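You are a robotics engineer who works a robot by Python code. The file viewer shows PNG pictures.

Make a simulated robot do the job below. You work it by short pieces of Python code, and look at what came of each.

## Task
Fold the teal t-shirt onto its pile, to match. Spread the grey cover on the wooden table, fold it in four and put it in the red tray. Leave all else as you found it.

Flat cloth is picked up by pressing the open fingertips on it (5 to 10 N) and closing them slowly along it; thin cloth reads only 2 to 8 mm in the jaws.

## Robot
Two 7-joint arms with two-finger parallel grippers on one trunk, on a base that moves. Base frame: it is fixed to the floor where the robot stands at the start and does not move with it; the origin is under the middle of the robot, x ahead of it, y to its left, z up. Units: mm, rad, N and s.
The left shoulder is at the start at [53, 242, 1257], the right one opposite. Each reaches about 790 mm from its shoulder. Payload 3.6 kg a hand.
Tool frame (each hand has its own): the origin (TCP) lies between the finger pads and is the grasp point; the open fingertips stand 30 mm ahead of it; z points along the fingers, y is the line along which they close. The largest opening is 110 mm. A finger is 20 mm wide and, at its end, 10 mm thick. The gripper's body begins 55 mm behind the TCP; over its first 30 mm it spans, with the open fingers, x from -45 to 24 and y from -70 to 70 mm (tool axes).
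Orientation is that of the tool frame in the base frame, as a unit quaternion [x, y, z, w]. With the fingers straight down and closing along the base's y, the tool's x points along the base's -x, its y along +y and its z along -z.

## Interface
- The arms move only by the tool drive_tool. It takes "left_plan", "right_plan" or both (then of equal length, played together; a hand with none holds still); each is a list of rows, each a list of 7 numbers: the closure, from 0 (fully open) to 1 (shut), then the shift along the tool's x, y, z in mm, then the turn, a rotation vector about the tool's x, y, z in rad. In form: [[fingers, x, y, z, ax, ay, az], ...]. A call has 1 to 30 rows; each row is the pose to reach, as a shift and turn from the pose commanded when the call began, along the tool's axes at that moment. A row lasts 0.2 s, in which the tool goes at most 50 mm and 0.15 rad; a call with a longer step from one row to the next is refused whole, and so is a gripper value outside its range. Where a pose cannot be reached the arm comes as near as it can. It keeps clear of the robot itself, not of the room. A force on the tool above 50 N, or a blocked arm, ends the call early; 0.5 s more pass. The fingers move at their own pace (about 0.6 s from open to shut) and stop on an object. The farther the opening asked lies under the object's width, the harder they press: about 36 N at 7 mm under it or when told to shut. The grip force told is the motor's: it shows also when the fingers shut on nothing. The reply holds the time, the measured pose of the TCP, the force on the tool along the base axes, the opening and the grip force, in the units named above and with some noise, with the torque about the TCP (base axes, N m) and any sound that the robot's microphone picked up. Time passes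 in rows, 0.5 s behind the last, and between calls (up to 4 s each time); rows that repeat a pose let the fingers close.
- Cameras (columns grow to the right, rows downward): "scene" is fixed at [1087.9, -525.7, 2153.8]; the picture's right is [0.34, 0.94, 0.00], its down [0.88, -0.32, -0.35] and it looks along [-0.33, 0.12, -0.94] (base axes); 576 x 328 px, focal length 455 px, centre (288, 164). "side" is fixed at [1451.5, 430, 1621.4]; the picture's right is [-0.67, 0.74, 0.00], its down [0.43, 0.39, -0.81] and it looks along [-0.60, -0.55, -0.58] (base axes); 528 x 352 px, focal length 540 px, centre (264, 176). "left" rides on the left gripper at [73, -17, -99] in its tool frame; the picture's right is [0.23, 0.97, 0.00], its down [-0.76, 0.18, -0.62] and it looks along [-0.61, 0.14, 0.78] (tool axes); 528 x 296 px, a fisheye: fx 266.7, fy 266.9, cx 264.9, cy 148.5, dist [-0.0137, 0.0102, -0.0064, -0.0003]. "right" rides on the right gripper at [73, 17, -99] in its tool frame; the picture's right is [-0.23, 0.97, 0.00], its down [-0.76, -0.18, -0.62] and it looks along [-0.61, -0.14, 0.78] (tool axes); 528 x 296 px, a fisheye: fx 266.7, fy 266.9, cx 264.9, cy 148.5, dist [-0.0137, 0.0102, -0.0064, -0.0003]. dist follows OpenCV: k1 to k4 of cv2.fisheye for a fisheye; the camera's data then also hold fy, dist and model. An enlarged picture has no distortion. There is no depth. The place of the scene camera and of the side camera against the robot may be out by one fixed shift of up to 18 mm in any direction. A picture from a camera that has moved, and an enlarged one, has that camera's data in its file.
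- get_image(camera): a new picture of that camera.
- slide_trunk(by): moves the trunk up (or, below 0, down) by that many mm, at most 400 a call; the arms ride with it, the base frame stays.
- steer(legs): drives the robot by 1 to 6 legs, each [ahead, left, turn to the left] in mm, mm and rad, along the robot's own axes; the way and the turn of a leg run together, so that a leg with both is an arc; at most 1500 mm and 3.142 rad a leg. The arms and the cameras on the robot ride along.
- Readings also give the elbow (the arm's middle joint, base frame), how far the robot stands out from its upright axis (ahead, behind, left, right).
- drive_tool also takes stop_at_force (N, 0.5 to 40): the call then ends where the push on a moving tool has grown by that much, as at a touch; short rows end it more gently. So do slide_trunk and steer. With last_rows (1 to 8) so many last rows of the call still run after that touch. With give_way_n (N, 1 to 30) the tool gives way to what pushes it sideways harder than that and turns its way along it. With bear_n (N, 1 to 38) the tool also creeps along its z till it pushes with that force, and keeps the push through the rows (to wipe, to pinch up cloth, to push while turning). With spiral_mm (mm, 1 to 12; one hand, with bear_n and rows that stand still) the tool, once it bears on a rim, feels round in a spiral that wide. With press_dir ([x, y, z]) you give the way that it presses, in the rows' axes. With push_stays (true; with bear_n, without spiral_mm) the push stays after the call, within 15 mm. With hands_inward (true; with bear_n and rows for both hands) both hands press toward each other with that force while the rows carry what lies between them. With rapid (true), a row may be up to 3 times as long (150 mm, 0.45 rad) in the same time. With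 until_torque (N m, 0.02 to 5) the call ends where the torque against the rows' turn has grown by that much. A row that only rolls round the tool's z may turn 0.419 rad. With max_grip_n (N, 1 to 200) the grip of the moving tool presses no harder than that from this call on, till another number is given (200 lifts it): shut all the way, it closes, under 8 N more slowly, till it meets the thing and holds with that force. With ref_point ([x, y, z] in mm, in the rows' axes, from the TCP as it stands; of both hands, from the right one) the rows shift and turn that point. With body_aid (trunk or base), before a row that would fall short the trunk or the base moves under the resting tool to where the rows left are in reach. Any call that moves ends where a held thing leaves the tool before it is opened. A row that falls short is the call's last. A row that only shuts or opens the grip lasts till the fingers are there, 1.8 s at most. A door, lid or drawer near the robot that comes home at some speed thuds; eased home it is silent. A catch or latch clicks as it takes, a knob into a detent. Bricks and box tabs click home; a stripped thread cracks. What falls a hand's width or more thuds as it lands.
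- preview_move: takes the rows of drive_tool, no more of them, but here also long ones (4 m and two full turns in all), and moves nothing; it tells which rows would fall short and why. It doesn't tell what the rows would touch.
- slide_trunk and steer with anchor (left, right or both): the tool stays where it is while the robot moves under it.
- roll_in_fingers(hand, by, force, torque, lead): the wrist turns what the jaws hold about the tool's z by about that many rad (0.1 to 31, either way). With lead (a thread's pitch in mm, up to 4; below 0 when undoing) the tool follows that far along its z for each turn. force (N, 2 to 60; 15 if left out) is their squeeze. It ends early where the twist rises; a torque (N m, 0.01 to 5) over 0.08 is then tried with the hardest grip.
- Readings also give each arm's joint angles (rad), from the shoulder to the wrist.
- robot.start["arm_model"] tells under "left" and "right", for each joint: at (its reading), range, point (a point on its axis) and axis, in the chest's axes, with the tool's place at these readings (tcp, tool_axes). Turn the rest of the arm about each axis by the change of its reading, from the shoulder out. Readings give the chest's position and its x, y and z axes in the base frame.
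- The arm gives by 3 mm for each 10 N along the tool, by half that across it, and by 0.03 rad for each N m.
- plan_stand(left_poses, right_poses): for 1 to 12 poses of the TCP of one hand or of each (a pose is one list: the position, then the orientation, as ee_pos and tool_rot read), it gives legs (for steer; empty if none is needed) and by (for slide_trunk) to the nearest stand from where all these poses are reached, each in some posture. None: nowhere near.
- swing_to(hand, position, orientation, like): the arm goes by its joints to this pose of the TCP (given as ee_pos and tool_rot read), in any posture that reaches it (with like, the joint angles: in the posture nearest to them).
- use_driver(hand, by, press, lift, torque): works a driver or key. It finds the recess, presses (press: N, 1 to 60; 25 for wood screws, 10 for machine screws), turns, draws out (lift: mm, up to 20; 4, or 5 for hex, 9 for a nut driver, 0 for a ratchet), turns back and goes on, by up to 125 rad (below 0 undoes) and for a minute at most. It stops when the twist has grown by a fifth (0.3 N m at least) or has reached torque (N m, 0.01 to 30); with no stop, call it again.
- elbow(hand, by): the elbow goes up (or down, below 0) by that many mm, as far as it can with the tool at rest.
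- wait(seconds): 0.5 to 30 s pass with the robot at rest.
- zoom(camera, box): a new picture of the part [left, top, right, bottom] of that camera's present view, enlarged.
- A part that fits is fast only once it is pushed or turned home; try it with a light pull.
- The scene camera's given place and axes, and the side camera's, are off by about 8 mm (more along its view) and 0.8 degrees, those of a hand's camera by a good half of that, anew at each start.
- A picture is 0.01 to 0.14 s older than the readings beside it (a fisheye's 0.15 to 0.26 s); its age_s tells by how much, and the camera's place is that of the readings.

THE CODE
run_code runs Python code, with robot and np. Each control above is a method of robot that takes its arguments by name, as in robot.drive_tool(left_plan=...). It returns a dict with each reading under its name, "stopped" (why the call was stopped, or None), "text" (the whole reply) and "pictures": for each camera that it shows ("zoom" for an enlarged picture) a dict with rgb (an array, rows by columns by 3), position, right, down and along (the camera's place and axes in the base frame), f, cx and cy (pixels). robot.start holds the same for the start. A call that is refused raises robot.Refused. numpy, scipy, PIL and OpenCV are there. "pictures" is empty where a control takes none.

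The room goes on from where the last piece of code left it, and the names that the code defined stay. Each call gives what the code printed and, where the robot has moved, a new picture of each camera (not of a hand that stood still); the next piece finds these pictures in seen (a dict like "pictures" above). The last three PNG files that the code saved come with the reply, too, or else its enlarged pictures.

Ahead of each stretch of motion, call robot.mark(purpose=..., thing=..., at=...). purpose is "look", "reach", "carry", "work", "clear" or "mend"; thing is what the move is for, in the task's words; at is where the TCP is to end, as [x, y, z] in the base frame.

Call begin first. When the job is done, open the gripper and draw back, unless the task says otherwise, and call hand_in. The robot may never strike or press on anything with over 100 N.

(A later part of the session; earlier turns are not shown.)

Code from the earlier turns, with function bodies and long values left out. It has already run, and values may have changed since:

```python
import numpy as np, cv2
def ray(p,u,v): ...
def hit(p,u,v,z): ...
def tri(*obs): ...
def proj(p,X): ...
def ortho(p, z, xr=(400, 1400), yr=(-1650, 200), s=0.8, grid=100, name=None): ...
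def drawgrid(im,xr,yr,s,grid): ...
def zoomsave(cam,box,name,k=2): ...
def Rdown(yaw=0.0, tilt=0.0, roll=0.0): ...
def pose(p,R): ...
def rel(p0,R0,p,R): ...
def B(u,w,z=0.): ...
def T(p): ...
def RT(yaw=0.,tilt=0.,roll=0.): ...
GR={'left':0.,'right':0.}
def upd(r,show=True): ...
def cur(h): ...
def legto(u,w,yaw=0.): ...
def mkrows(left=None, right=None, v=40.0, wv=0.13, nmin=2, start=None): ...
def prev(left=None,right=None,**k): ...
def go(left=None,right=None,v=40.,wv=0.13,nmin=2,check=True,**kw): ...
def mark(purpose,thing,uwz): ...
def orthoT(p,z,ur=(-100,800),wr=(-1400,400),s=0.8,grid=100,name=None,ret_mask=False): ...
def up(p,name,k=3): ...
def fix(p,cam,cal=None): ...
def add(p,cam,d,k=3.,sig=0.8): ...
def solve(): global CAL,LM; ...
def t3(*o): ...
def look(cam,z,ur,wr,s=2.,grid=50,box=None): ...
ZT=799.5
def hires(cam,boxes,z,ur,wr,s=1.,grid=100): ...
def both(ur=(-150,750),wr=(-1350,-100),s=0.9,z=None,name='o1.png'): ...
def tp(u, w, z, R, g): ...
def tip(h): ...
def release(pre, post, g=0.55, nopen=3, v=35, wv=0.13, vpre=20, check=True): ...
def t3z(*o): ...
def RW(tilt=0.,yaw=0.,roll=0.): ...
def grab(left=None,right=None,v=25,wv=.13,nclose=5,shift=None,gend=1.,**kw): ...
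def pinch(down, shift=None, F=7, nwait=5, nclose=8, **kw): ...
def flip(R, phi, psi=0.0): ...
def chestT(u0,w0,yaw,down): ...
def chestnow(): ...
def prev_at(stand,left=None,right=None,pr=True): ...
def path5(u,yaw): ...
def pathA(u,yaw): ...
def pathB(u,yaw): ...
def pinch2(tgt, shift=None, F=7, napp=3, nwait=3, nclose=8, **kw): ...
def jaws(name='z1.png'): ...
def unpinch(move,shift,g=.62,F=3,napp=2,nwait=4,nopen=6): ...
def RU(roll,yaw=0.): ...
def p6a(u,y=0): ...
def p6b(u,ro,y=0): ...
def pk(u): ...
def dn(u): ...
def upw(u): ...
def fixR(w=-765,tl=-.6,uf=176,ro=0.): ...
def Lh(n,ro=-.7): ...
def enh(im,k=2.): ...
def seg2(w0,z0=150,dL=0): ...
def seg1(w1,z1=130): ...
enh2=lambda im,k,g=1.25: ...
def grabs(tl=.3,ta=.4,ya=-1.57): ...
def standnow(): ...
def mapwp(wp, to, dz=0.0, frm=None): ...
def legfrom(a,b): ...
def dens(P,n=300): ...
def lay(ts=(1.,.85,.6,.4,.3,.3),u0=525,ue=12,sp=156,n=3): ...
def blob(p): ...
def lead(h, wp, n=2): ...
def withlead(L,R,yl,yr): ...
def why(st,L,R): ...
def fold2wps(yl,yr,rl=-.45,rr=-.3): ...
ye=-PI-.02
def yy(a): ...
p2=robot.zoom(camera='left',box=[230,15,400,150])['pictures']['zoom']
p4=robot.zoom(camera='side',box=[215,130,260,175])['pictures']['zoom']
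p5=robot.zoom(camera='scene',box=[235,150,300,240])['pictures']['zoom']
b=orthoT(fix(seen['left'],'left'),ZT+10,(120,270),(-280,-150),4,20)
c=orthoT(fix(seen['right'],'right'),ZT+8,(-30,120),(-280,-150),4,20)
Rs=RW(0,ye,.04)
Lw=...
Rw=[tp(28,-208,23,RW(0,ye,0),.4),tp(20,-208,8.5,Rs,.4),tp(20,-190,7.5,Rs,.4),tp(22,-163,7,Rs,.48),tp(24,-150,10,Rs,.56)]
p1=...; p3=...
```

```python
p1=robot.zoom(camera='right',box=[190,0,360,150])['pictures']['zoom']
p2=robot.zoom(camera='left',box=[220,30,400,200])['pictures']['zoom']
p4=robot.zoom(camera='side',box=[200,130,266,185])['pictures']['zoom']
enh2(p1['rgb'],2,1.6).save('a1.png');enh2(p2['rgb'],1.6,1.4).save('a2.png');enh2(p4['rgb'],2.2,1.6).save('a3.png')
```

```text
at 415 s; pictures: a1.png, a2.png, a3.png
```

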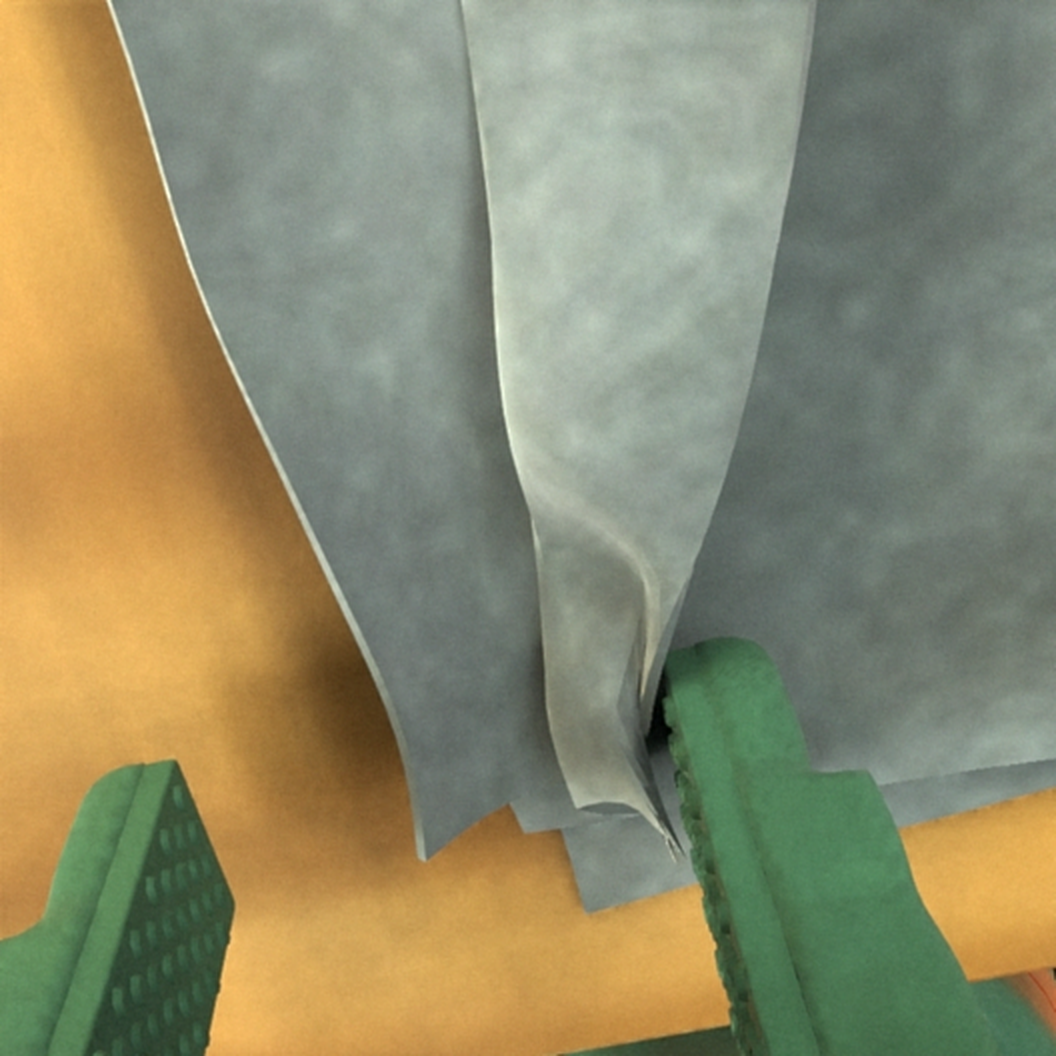

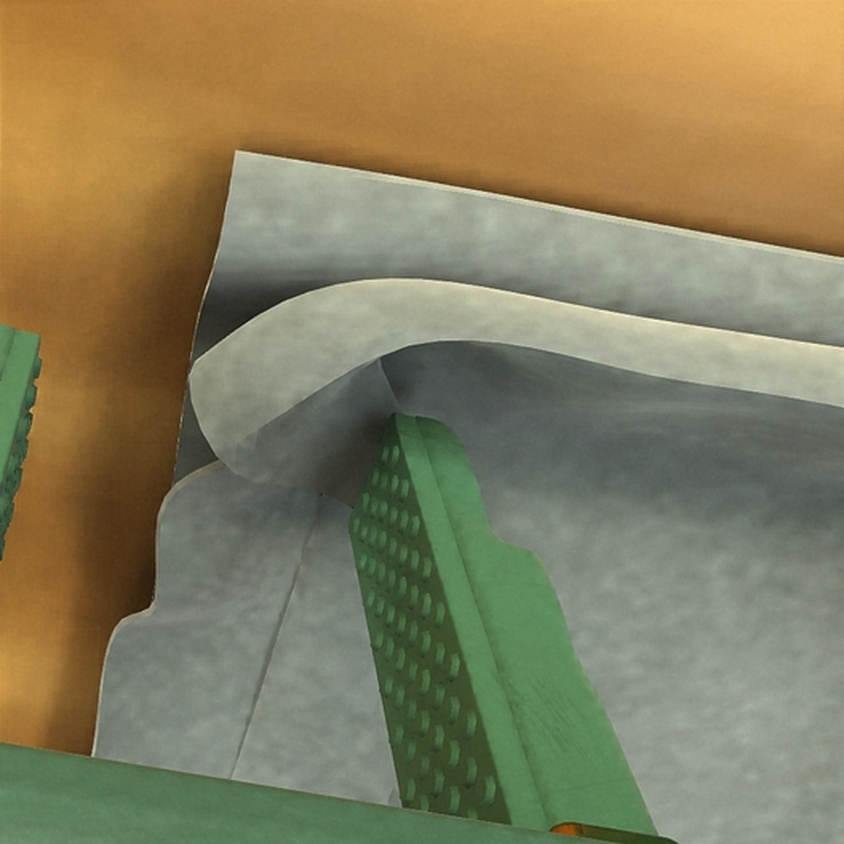

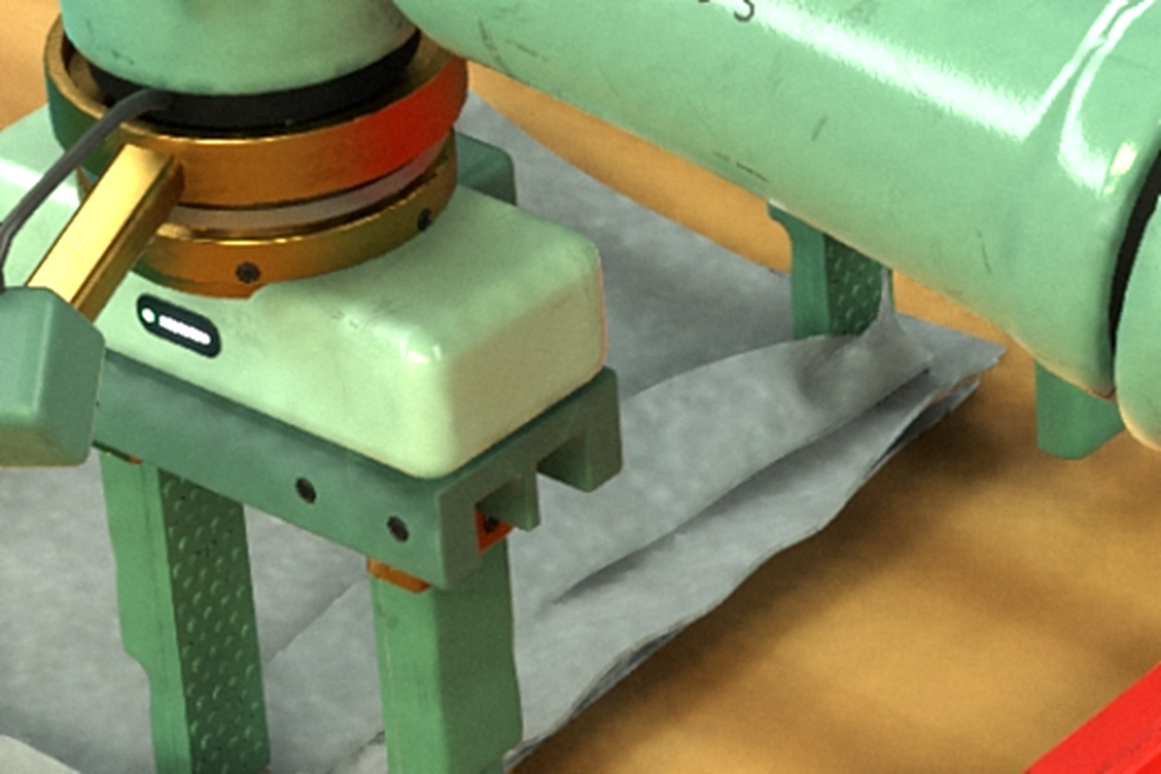

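```python
ur=(-20,270);wr=(-240,-110)
b=orthoT(fix(robot.get_image(camera='left')['pictures']['left'],'left'),ZT+7,ur,wr,3.4,20)
c=orthoT(fix(robot.get_image(camera='right')['pictures']['right'],'right'),ZT+7,ur,wr,3.4,20)
d,pd=look('side',ZT+7,ur,wr,3.4,20,[180,125,280,205])
e,pe=look('scene',ZT+7,ur,wr,3.4,20,[235,150,315,240])
enh2(np.hstack([b,c,d,e]),1,1.45).save('a1.png')
p2=robot.zoom(camera='left',box=[225,100,335,205])['pictures']['zoom'];enh2(p2['rgb'],1.6,1.5).save('a2.png')
p5=robot.zoom(camera='scene',box=[245,160,305,225])['pictures']['zoom'];enh2(p5['rgb'],2.2,1.6).save('a3.png')
```

```text
at 415 s; pictures: a1.png, a2.png, a3.png
```

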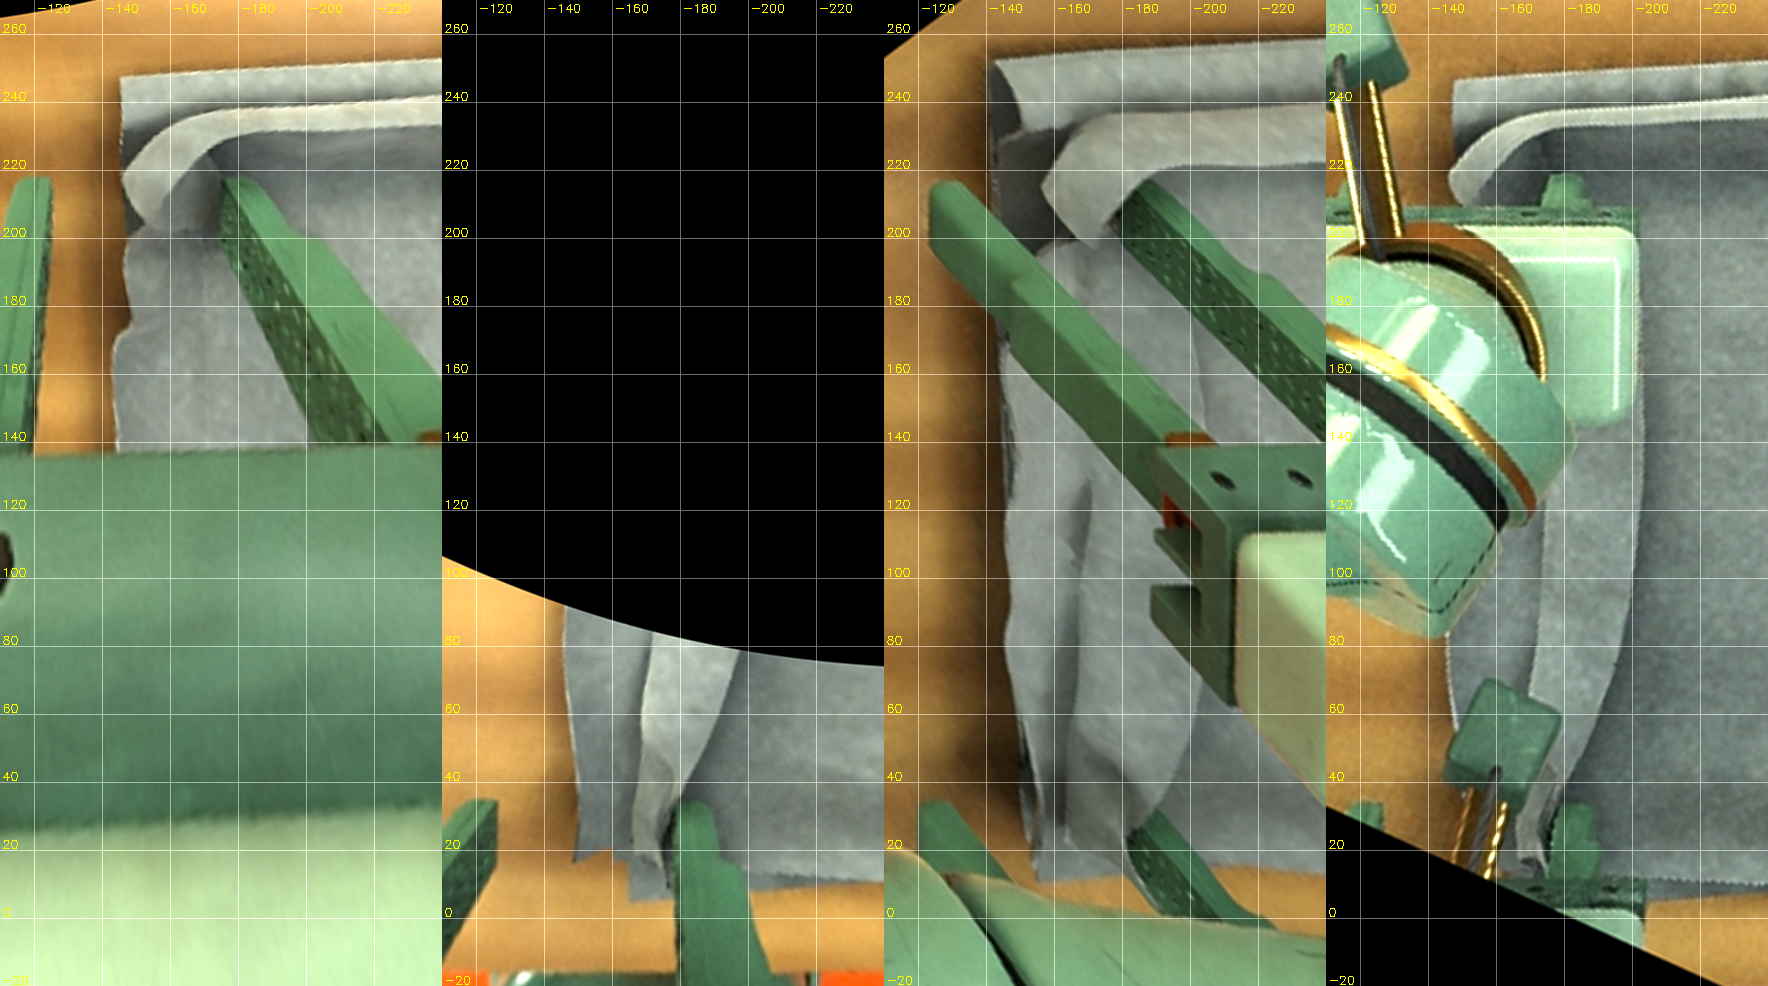

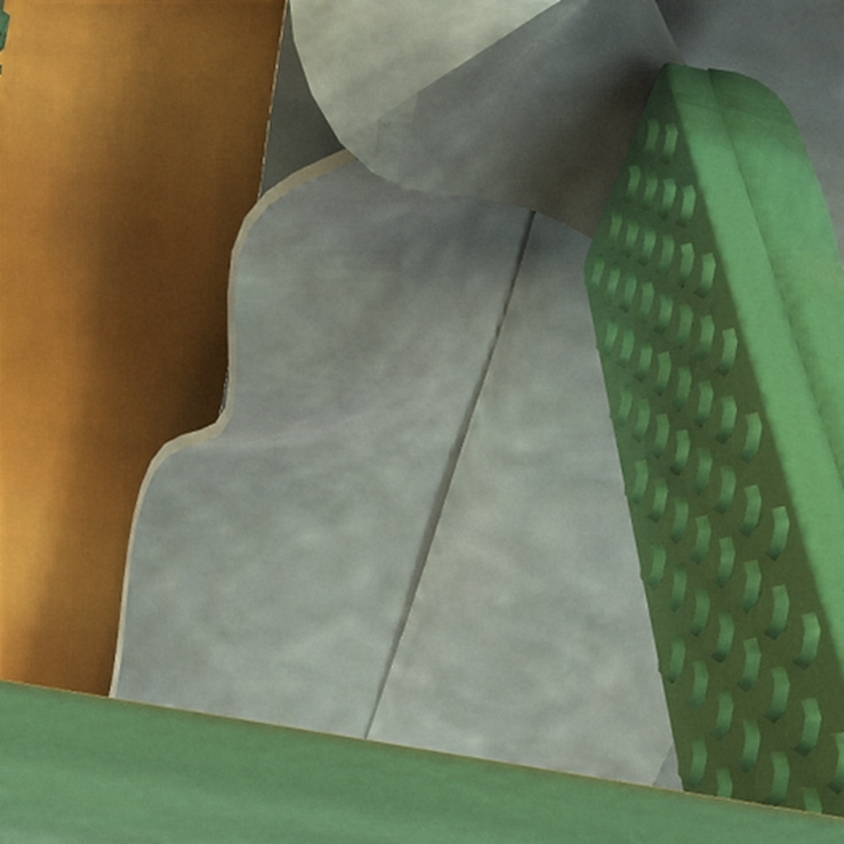

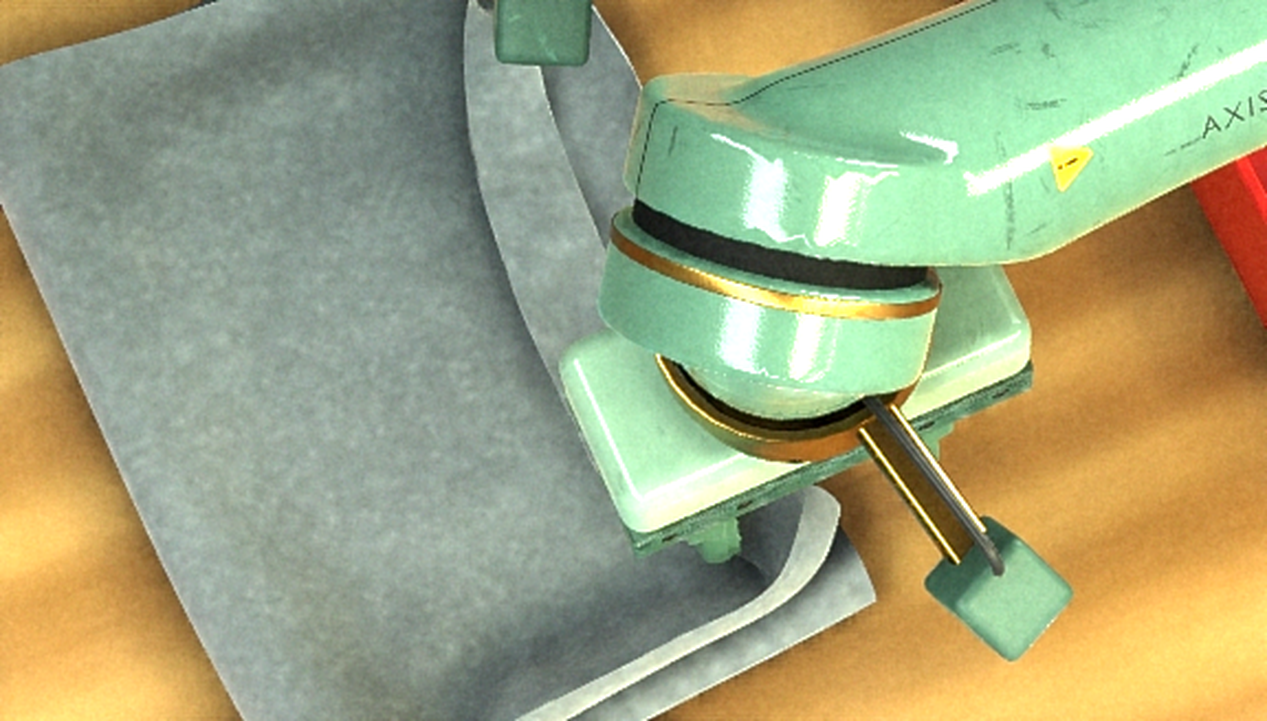

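```python
p1=robot.zoom(camera='right',box=[265,65,335,145])['pictures']['zoom']
p4=robot.zoom(camera='side',box=[238,140,262,164])['pictures']['zoom']
p5=robot.zoom(camera='scene',box=[250,150,285,185])['pictures']['zoom']
enh2(p1['rgb'],2,1.8).save('a1.png');enh2(p4['rgb'],2,1.7).save('a2.png');enh2(p5['rgb'],2,1.7).save('a3.png')
print(p1['rgb'].shape,p4['rgb'].shape,p5['rgb'].shape)
```

```text
(528, 528, 3) (352, 528, 3) (328, 576, 3)
at 415 s; pictures: a1.png, a2.png, a3.png
```

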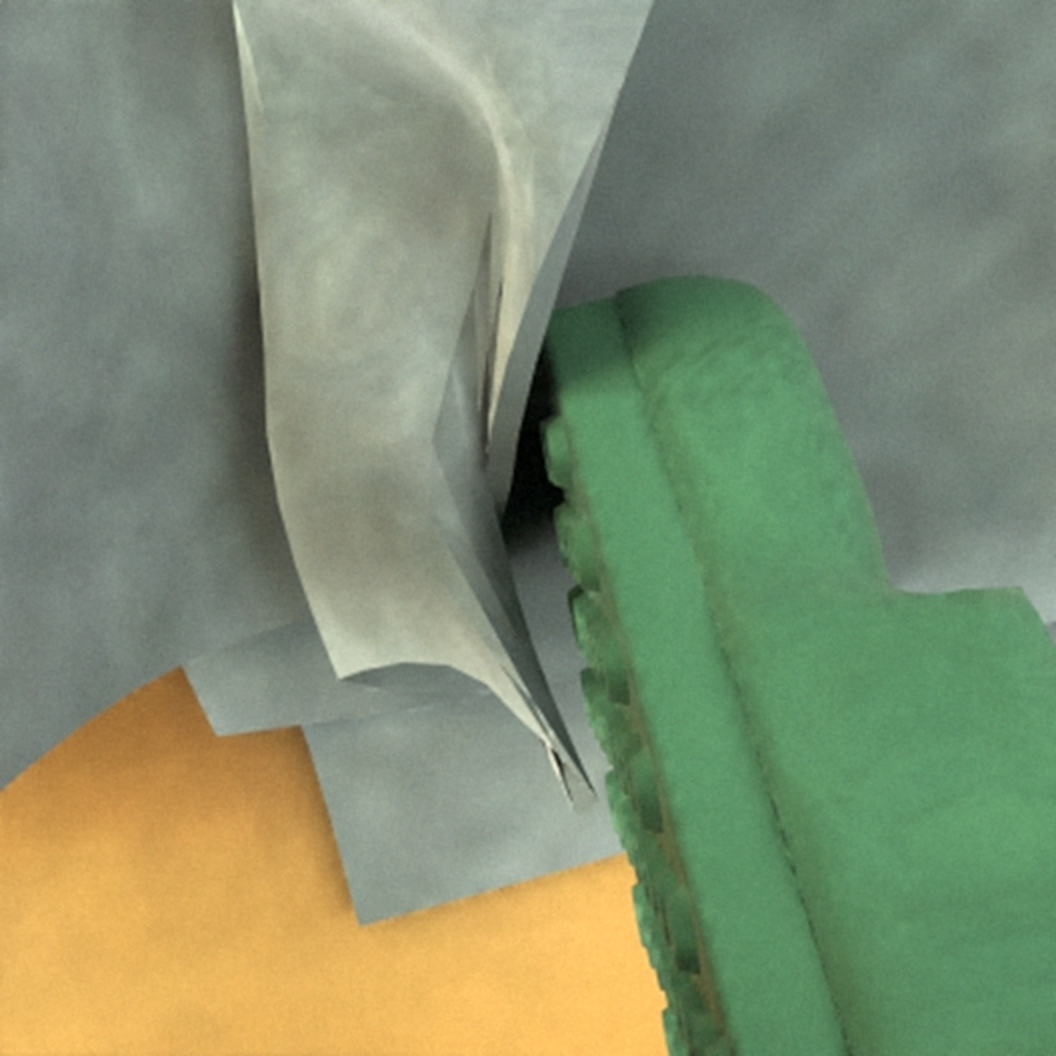

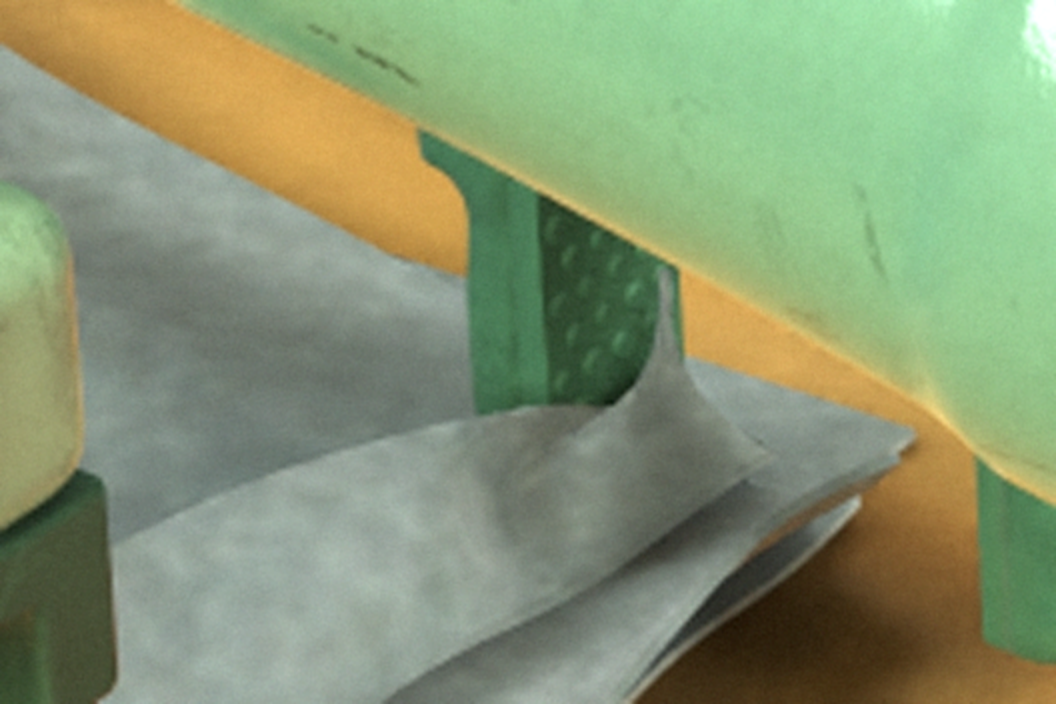

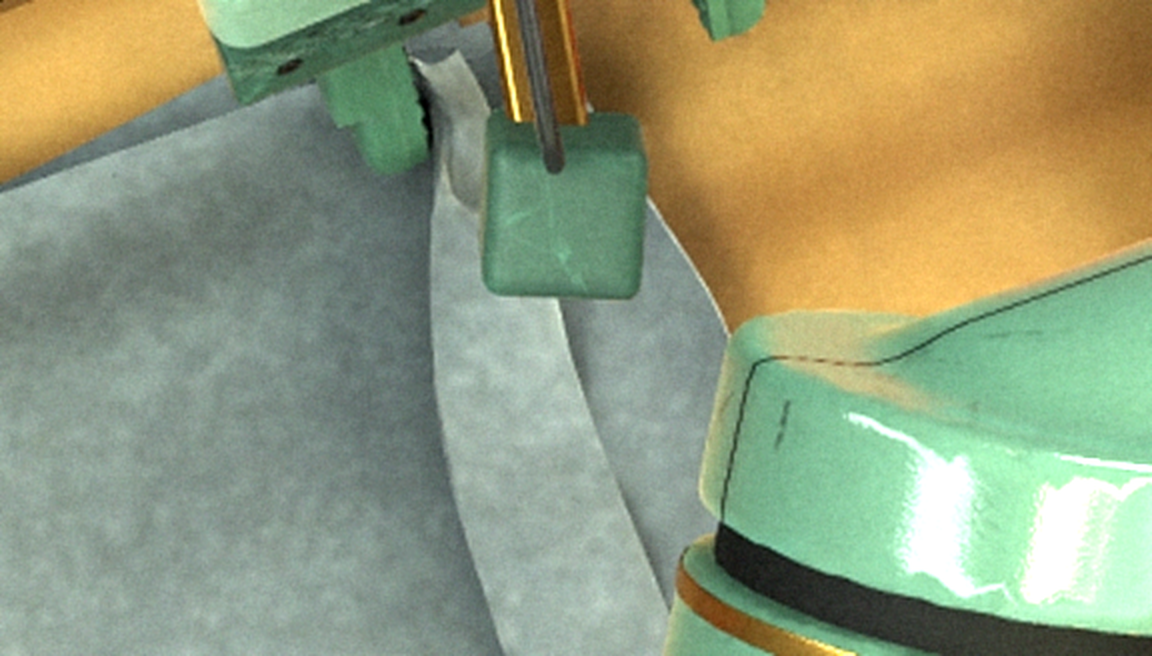

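```python
print('corner',t3z((p1,'right',583,803,2),(p4,'side',666,268,2)))
print('crease end',t3z((p1,'right',338,677,2),(p4,'side',772,458,2)))
pr_=robot.zoom(camera='right',box=[190,0,360,150])['pictures']['zoom']
print('3rd corner',t3z((pr_,'right',422,860,2),(p4,'side',915,436,2)))
print('2nd corner',t3z((pr_,'right',526,833,2),(p4,'side',860,497,2)))
print('finger tip corner',t3z((p1,'right',548,320,2),(p4,'side',548,420,2)),tip('right'))
```

```text
corner (array([  19., -177.,   21.]), [0.5, 0.5])
crease end (array([  16., -167.,    3.]), [0.6, 0.6])
3rd corner (array([  18., -150.,   12.]), [0.6, 0.6])
2nd corner (array([  12., -160.,   -2.]), [0.6, 0.6])
finger tip corner (array([  36., -179.,   12.]), [0.3, 0.3]) [  24.  -151.2   10. ]
at 415 s; pictures: 1005_zoom.png
```

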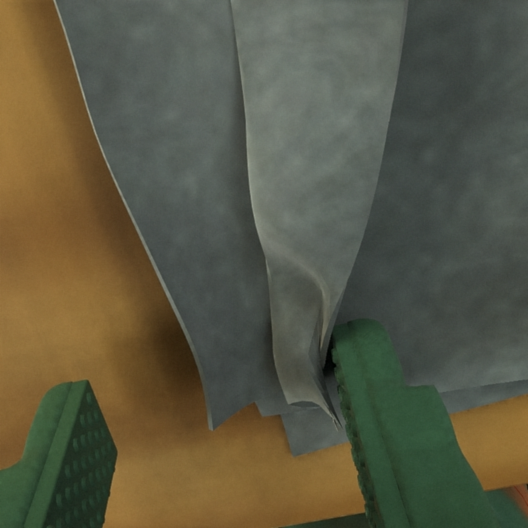

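```python
rr=.45;Rg=RW(0,ye,rr)
hw=17.
Rw=[tp(24,-175.5+hw*np.cos(rr),8.5+hw*np.sin(rr),Rg,1-2*hw/110)]
Lw=[tp(206,-160,45,RW(0,ye,0),.5)]
rows=mkrows(Lw,Rw,v=10,wv=.09);P=rows['right_plan'];last=P[-1];p0,R0=cur('right')
s=R0.inv().apply(B(0,-(hw-1.5)*np.cos(rr),-(hw-.5)*np.sin(rr))-B(0,0,0))
for i in range(1,6):
    a=i/5;P.append([last[0]+(1-last[0])*a]+list(np.array(last[1:4])+s*a)+last[4:]);rows['left_plan'].append(rows['left_plan'][-1])
t=robot.preview_move(**rows)['text'];print(len(P),t)
if t.startswith('every row'):
    mark('mend','grey cover',tp(24,-174,9,Rg,1)[0])
    r=upd(robot.drive_tool(**rows));GR['right']=1.;GR['left']=.5
    print(tip('left'),tip('right'))
    p1=robot.zoom(camera='right',box=[170,0,350,170])['pictures']['zoom'];enh2(p1['rgb'],1.6,1.6).save('a1.png')
    p2=robot.zoom(camera='left',box=[200,0,400,200])['pictures']['zoom'];enh2(p2['rgb'],1.6,1.4).save('a2.png')
    p4=robot.zoom(camera='side',box=[185,130,275,200])['pictures']['zoom'];enh2(p4['rgb'],2.2,1.6).save('a3.png')
```

```text
11 every row is in reach
left uwz [ 205.5 -159.4  874.7] F [-0.3, 0.3, -0.4] w 54.6 gf 0.1 elb [ 178.  126. 1027.]
right uwz [  24.4 -186.2  836.5] F [-0.6, 1.2, 4.0] w 2.1 gf 36.0 elb [-129. -516.  998.]
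stopped: None | base [-255. -156.] -0.647 chest z 1195.1 t 417.6
["left joints allow a turn about the tool's z of: [2.443, -3.84]", "right joints allow a turn about the tool's z of: [2.618, -4.014]"]
[ 205.4 -159.5   45.2] [  24.4 -172.9   10.1]
at 418 s; pictures: scene, right, left, side, a1.png, a2.png, a3.png
```

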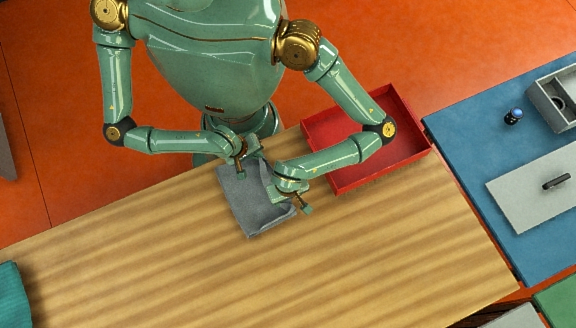

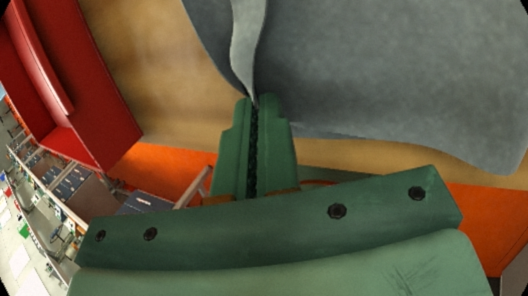

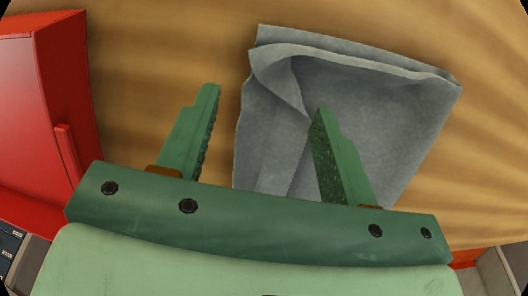

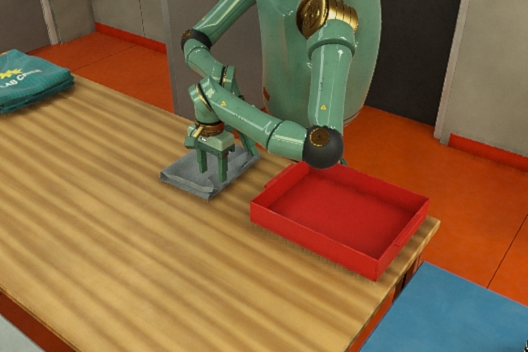

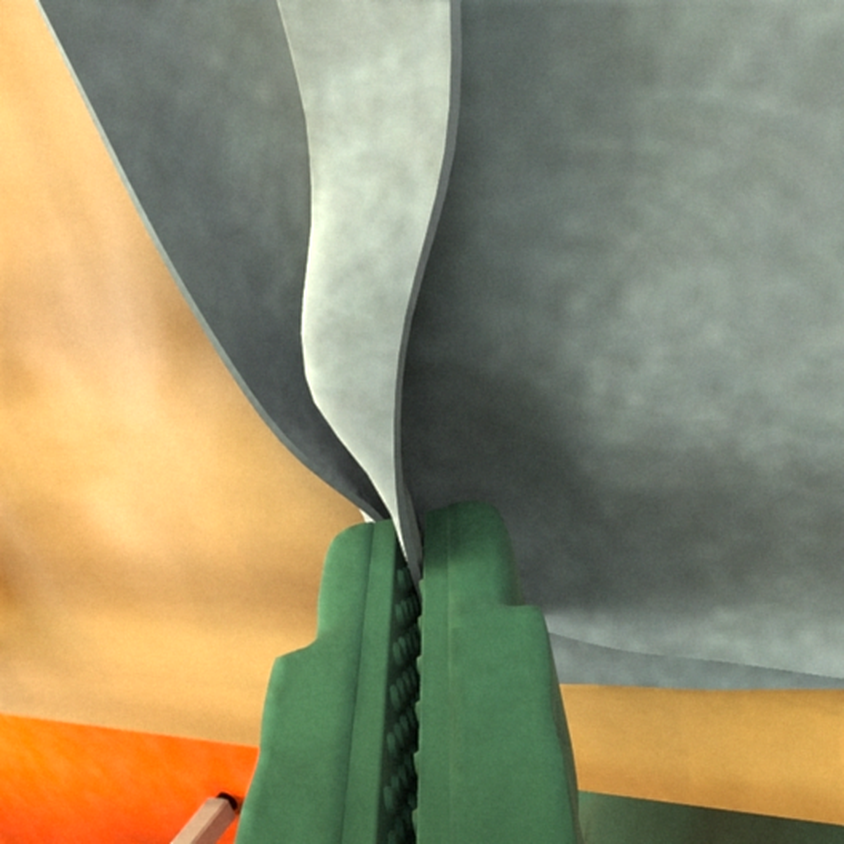

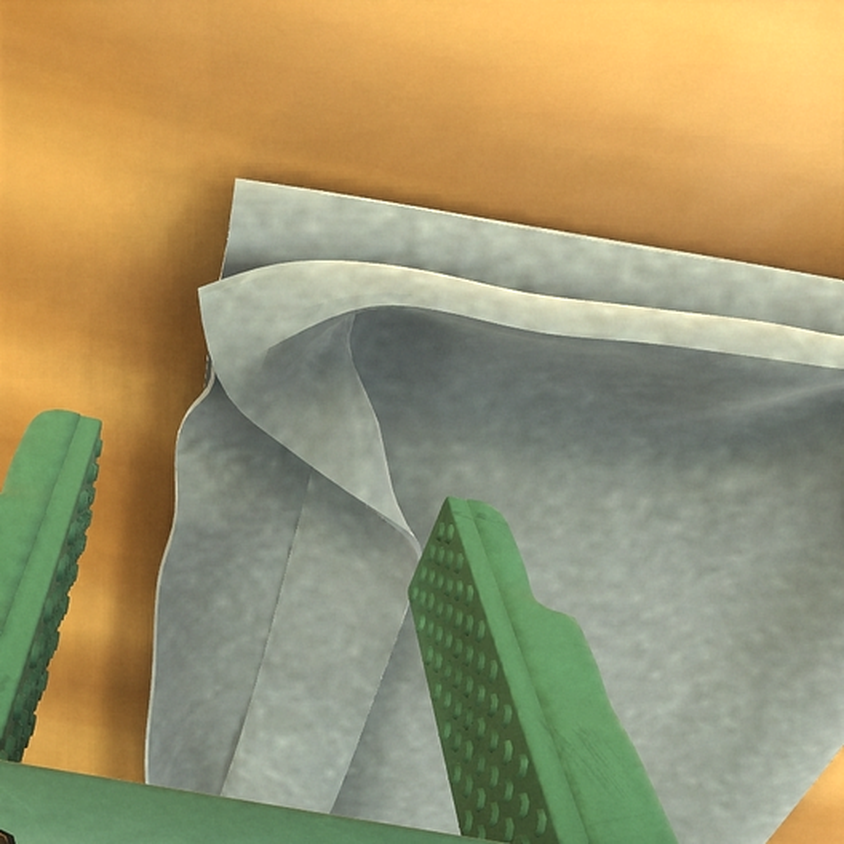

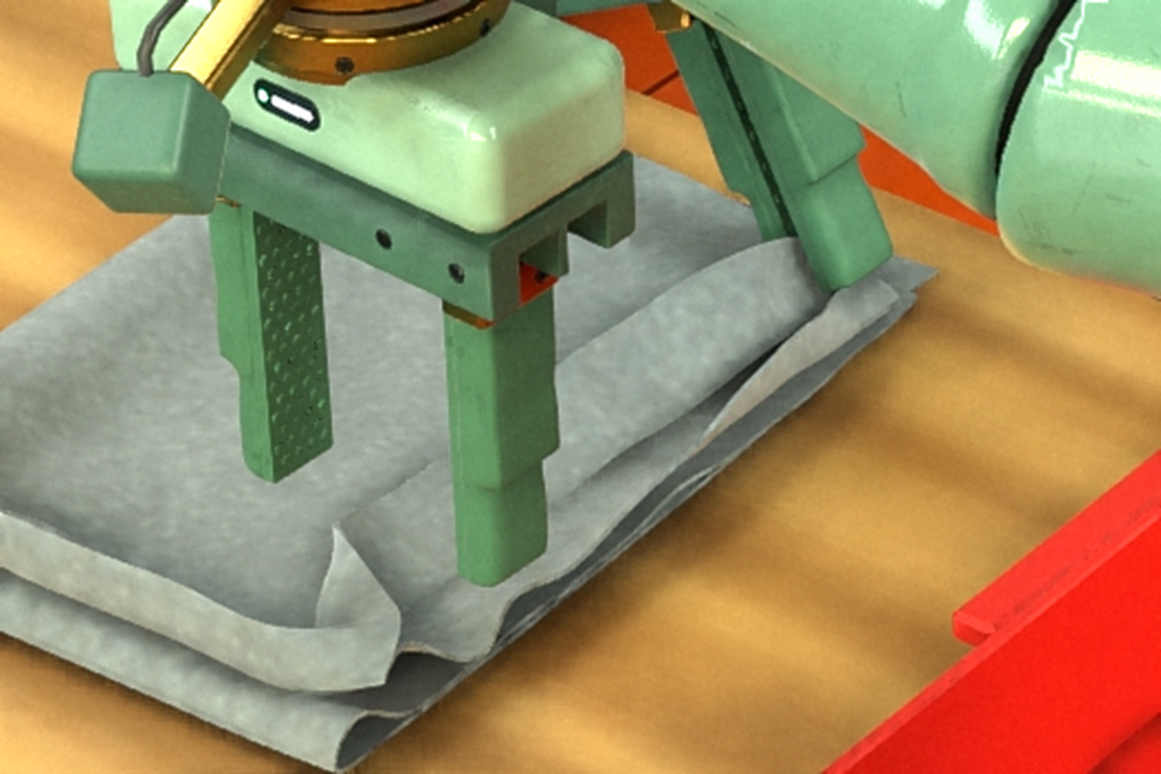

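```python
Rw=[tp(20,-172,30,RW(0,ye,.4),1),tp(12,-162,58,RW(0,ye,.25),1)]
if prev(None,Rw,v=10):
    mark('mend','grey cover',Rw[-1][0])
    r=go(None,Rw,v=10)
    p1=robot.zoom(camera='right',box=[150,0,370,190])['pictures']['zoom'];enh2(p1['rgb'],1.6,1.6).save('a1.png')
    p2=robot.zoom(camera='left',box=[200,0,400,200])['pictures']['zoom'];enh2(p2['rgb'],1.6,1.4).save('a2.png')
    p4=robot.zoom(camera='side',box=[180,120,280,200])['pictures']['zoom'];enh2(p4['rgb'],2.2,1.6).save('a3.png')
```

```text
7 rows: every row is in reach
left uwz [ 205.7 -159.6  874.7] F [-0.2, 0.3, -0.2] w 54.6 gf 0.1 elb [ 178.  126. 1027.]
right uwz [  12.3 -169.5  885.4] F [-0.2, -0.3, 0.1] w 2.1 gf 36.4 elb [ -80. -489. 1051.]
stopped: None | base [-255. -156.] -0.647 chest z 1195.0 t 419.5
["right joints allow a turn about the tool's z of: [2.443, -2.443]"]
at 420 s; pictures: scene, right, side, a1.png, a2.png, a3.png
```

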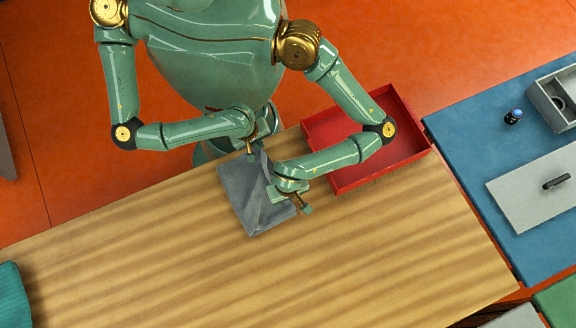

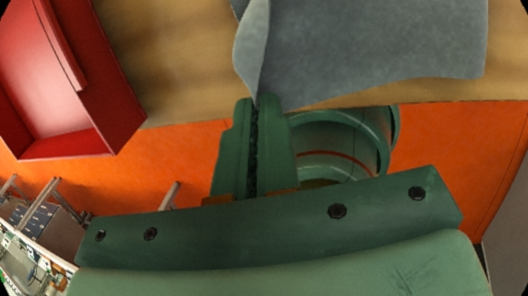

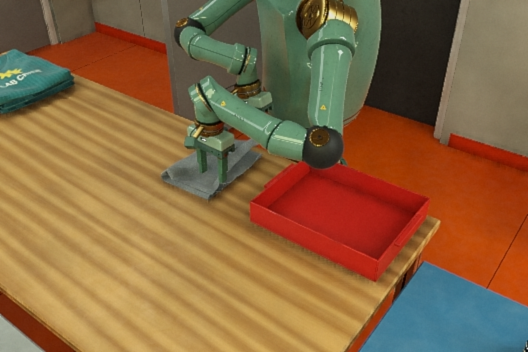

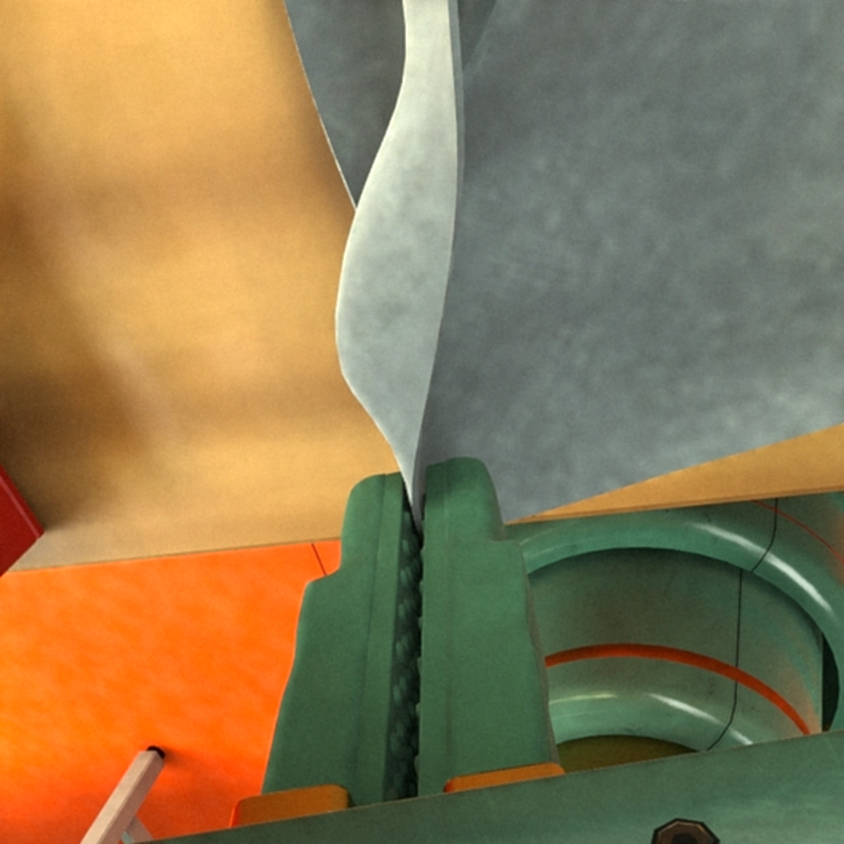

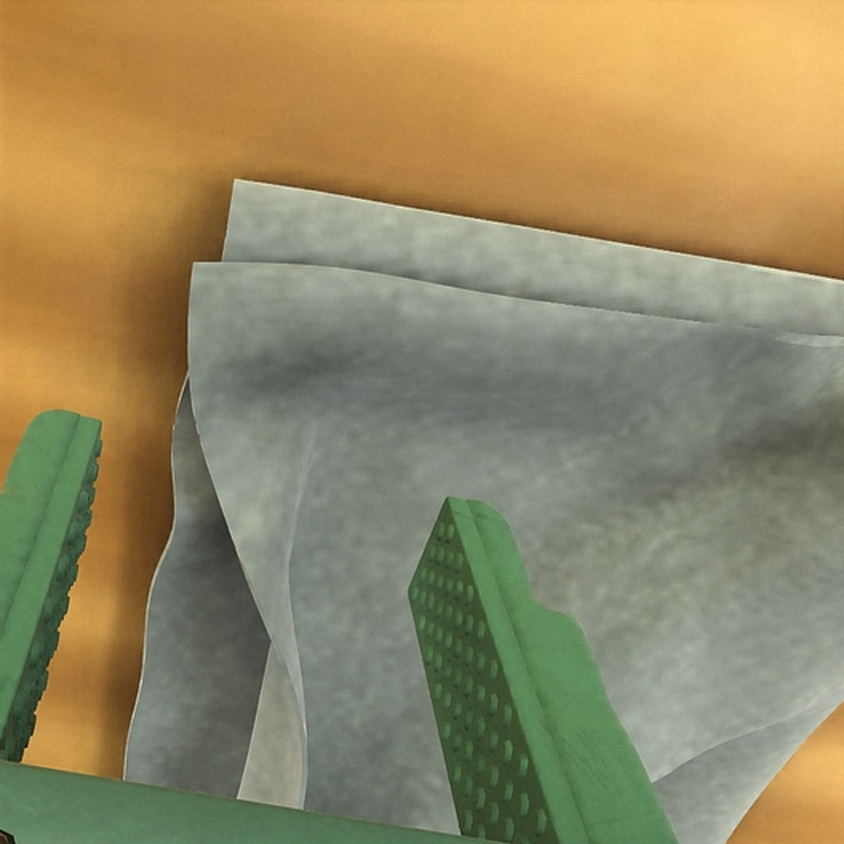

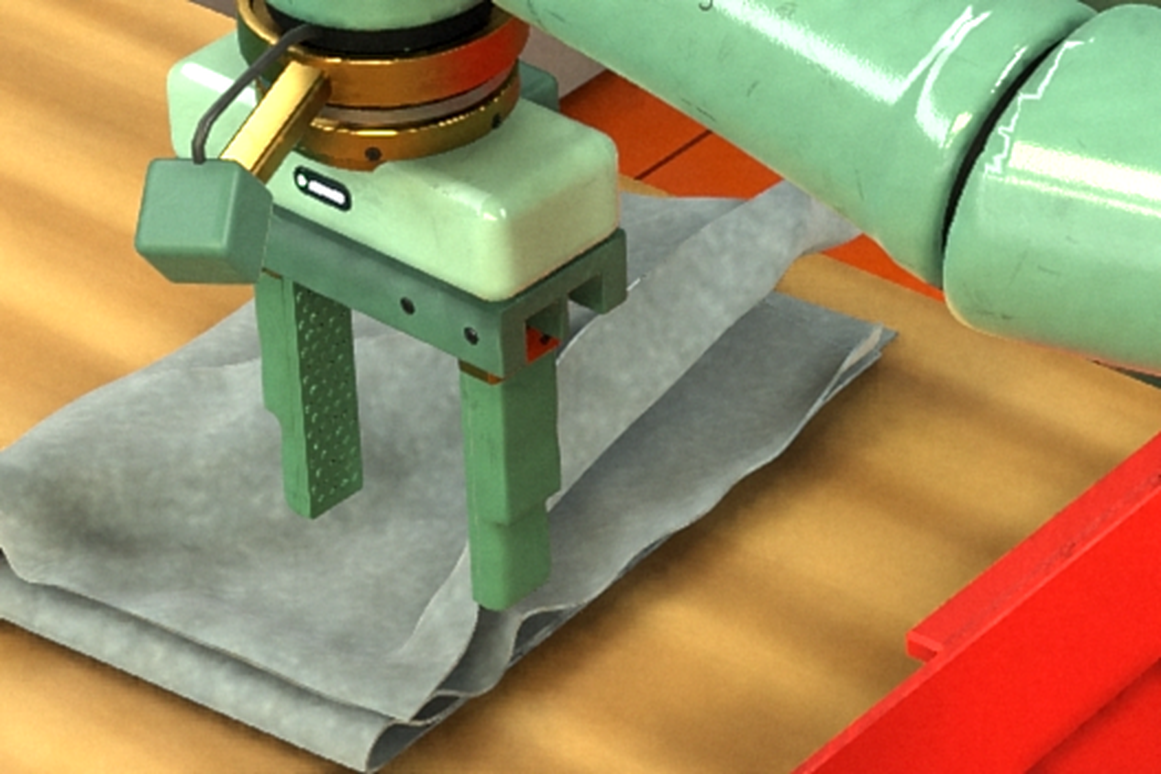

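```python
Rw=[tp(13,-156,38,RW(0,ye,.1),1),tp(16,-153,19,RW(0,ye,-.06),1),tp(16,-149,20,RW(0,ye,-.04),.72),tp(18,-148,26,RW(0,ye,0),.5),tp(26,-155,42,RW(0,ye,0),.45)]
if prev(None,Rw,v=7,wv=.07):
    mark('mend','grey cover',Rw[-1][0])
    r=go(None,Rw,v=7,wv=.07)
    p1=robot.zoom(camera='right',box=[150,0,370,190])['pictures']['zoom'];enh2(p1['rgb'],1.6,1.6).save('a1.png')
    p2=robot.zoom(camera='left',box=[200,0,400,200])['pictures']['zoom'];enh2(p2['rgb'],1.6,1.4).save('a2.png')
    p4=robot.zoom(camera='side',box=[150,120,280,210])['pictures']['zoom'];enh2(p4['rgb'],2.2,1.6).save('a3.png')
```

```text
12 rows: every row is in reach
left uwz [ 205.7 -159.5  874.6] F [-0.2, 0.2, -0.1] w 54.6 gf 0.0 elb [ 178.  126. 1027.]
right uwz [  25.7 -155.1  871.7] F [-0.3, -0.1, -0.3] w 59.8 gf 0.1 elb [ -56. -434. 1071.]
stopped: None | base [-255. -156.] -0.647 chest z 1194.7 t 422.5
["right joints allow a turn about the tool's z of: [2.443, -2.967]"]
at 423 s; pictures: scene, right, side, a1.png, a2.png, a3.png
```

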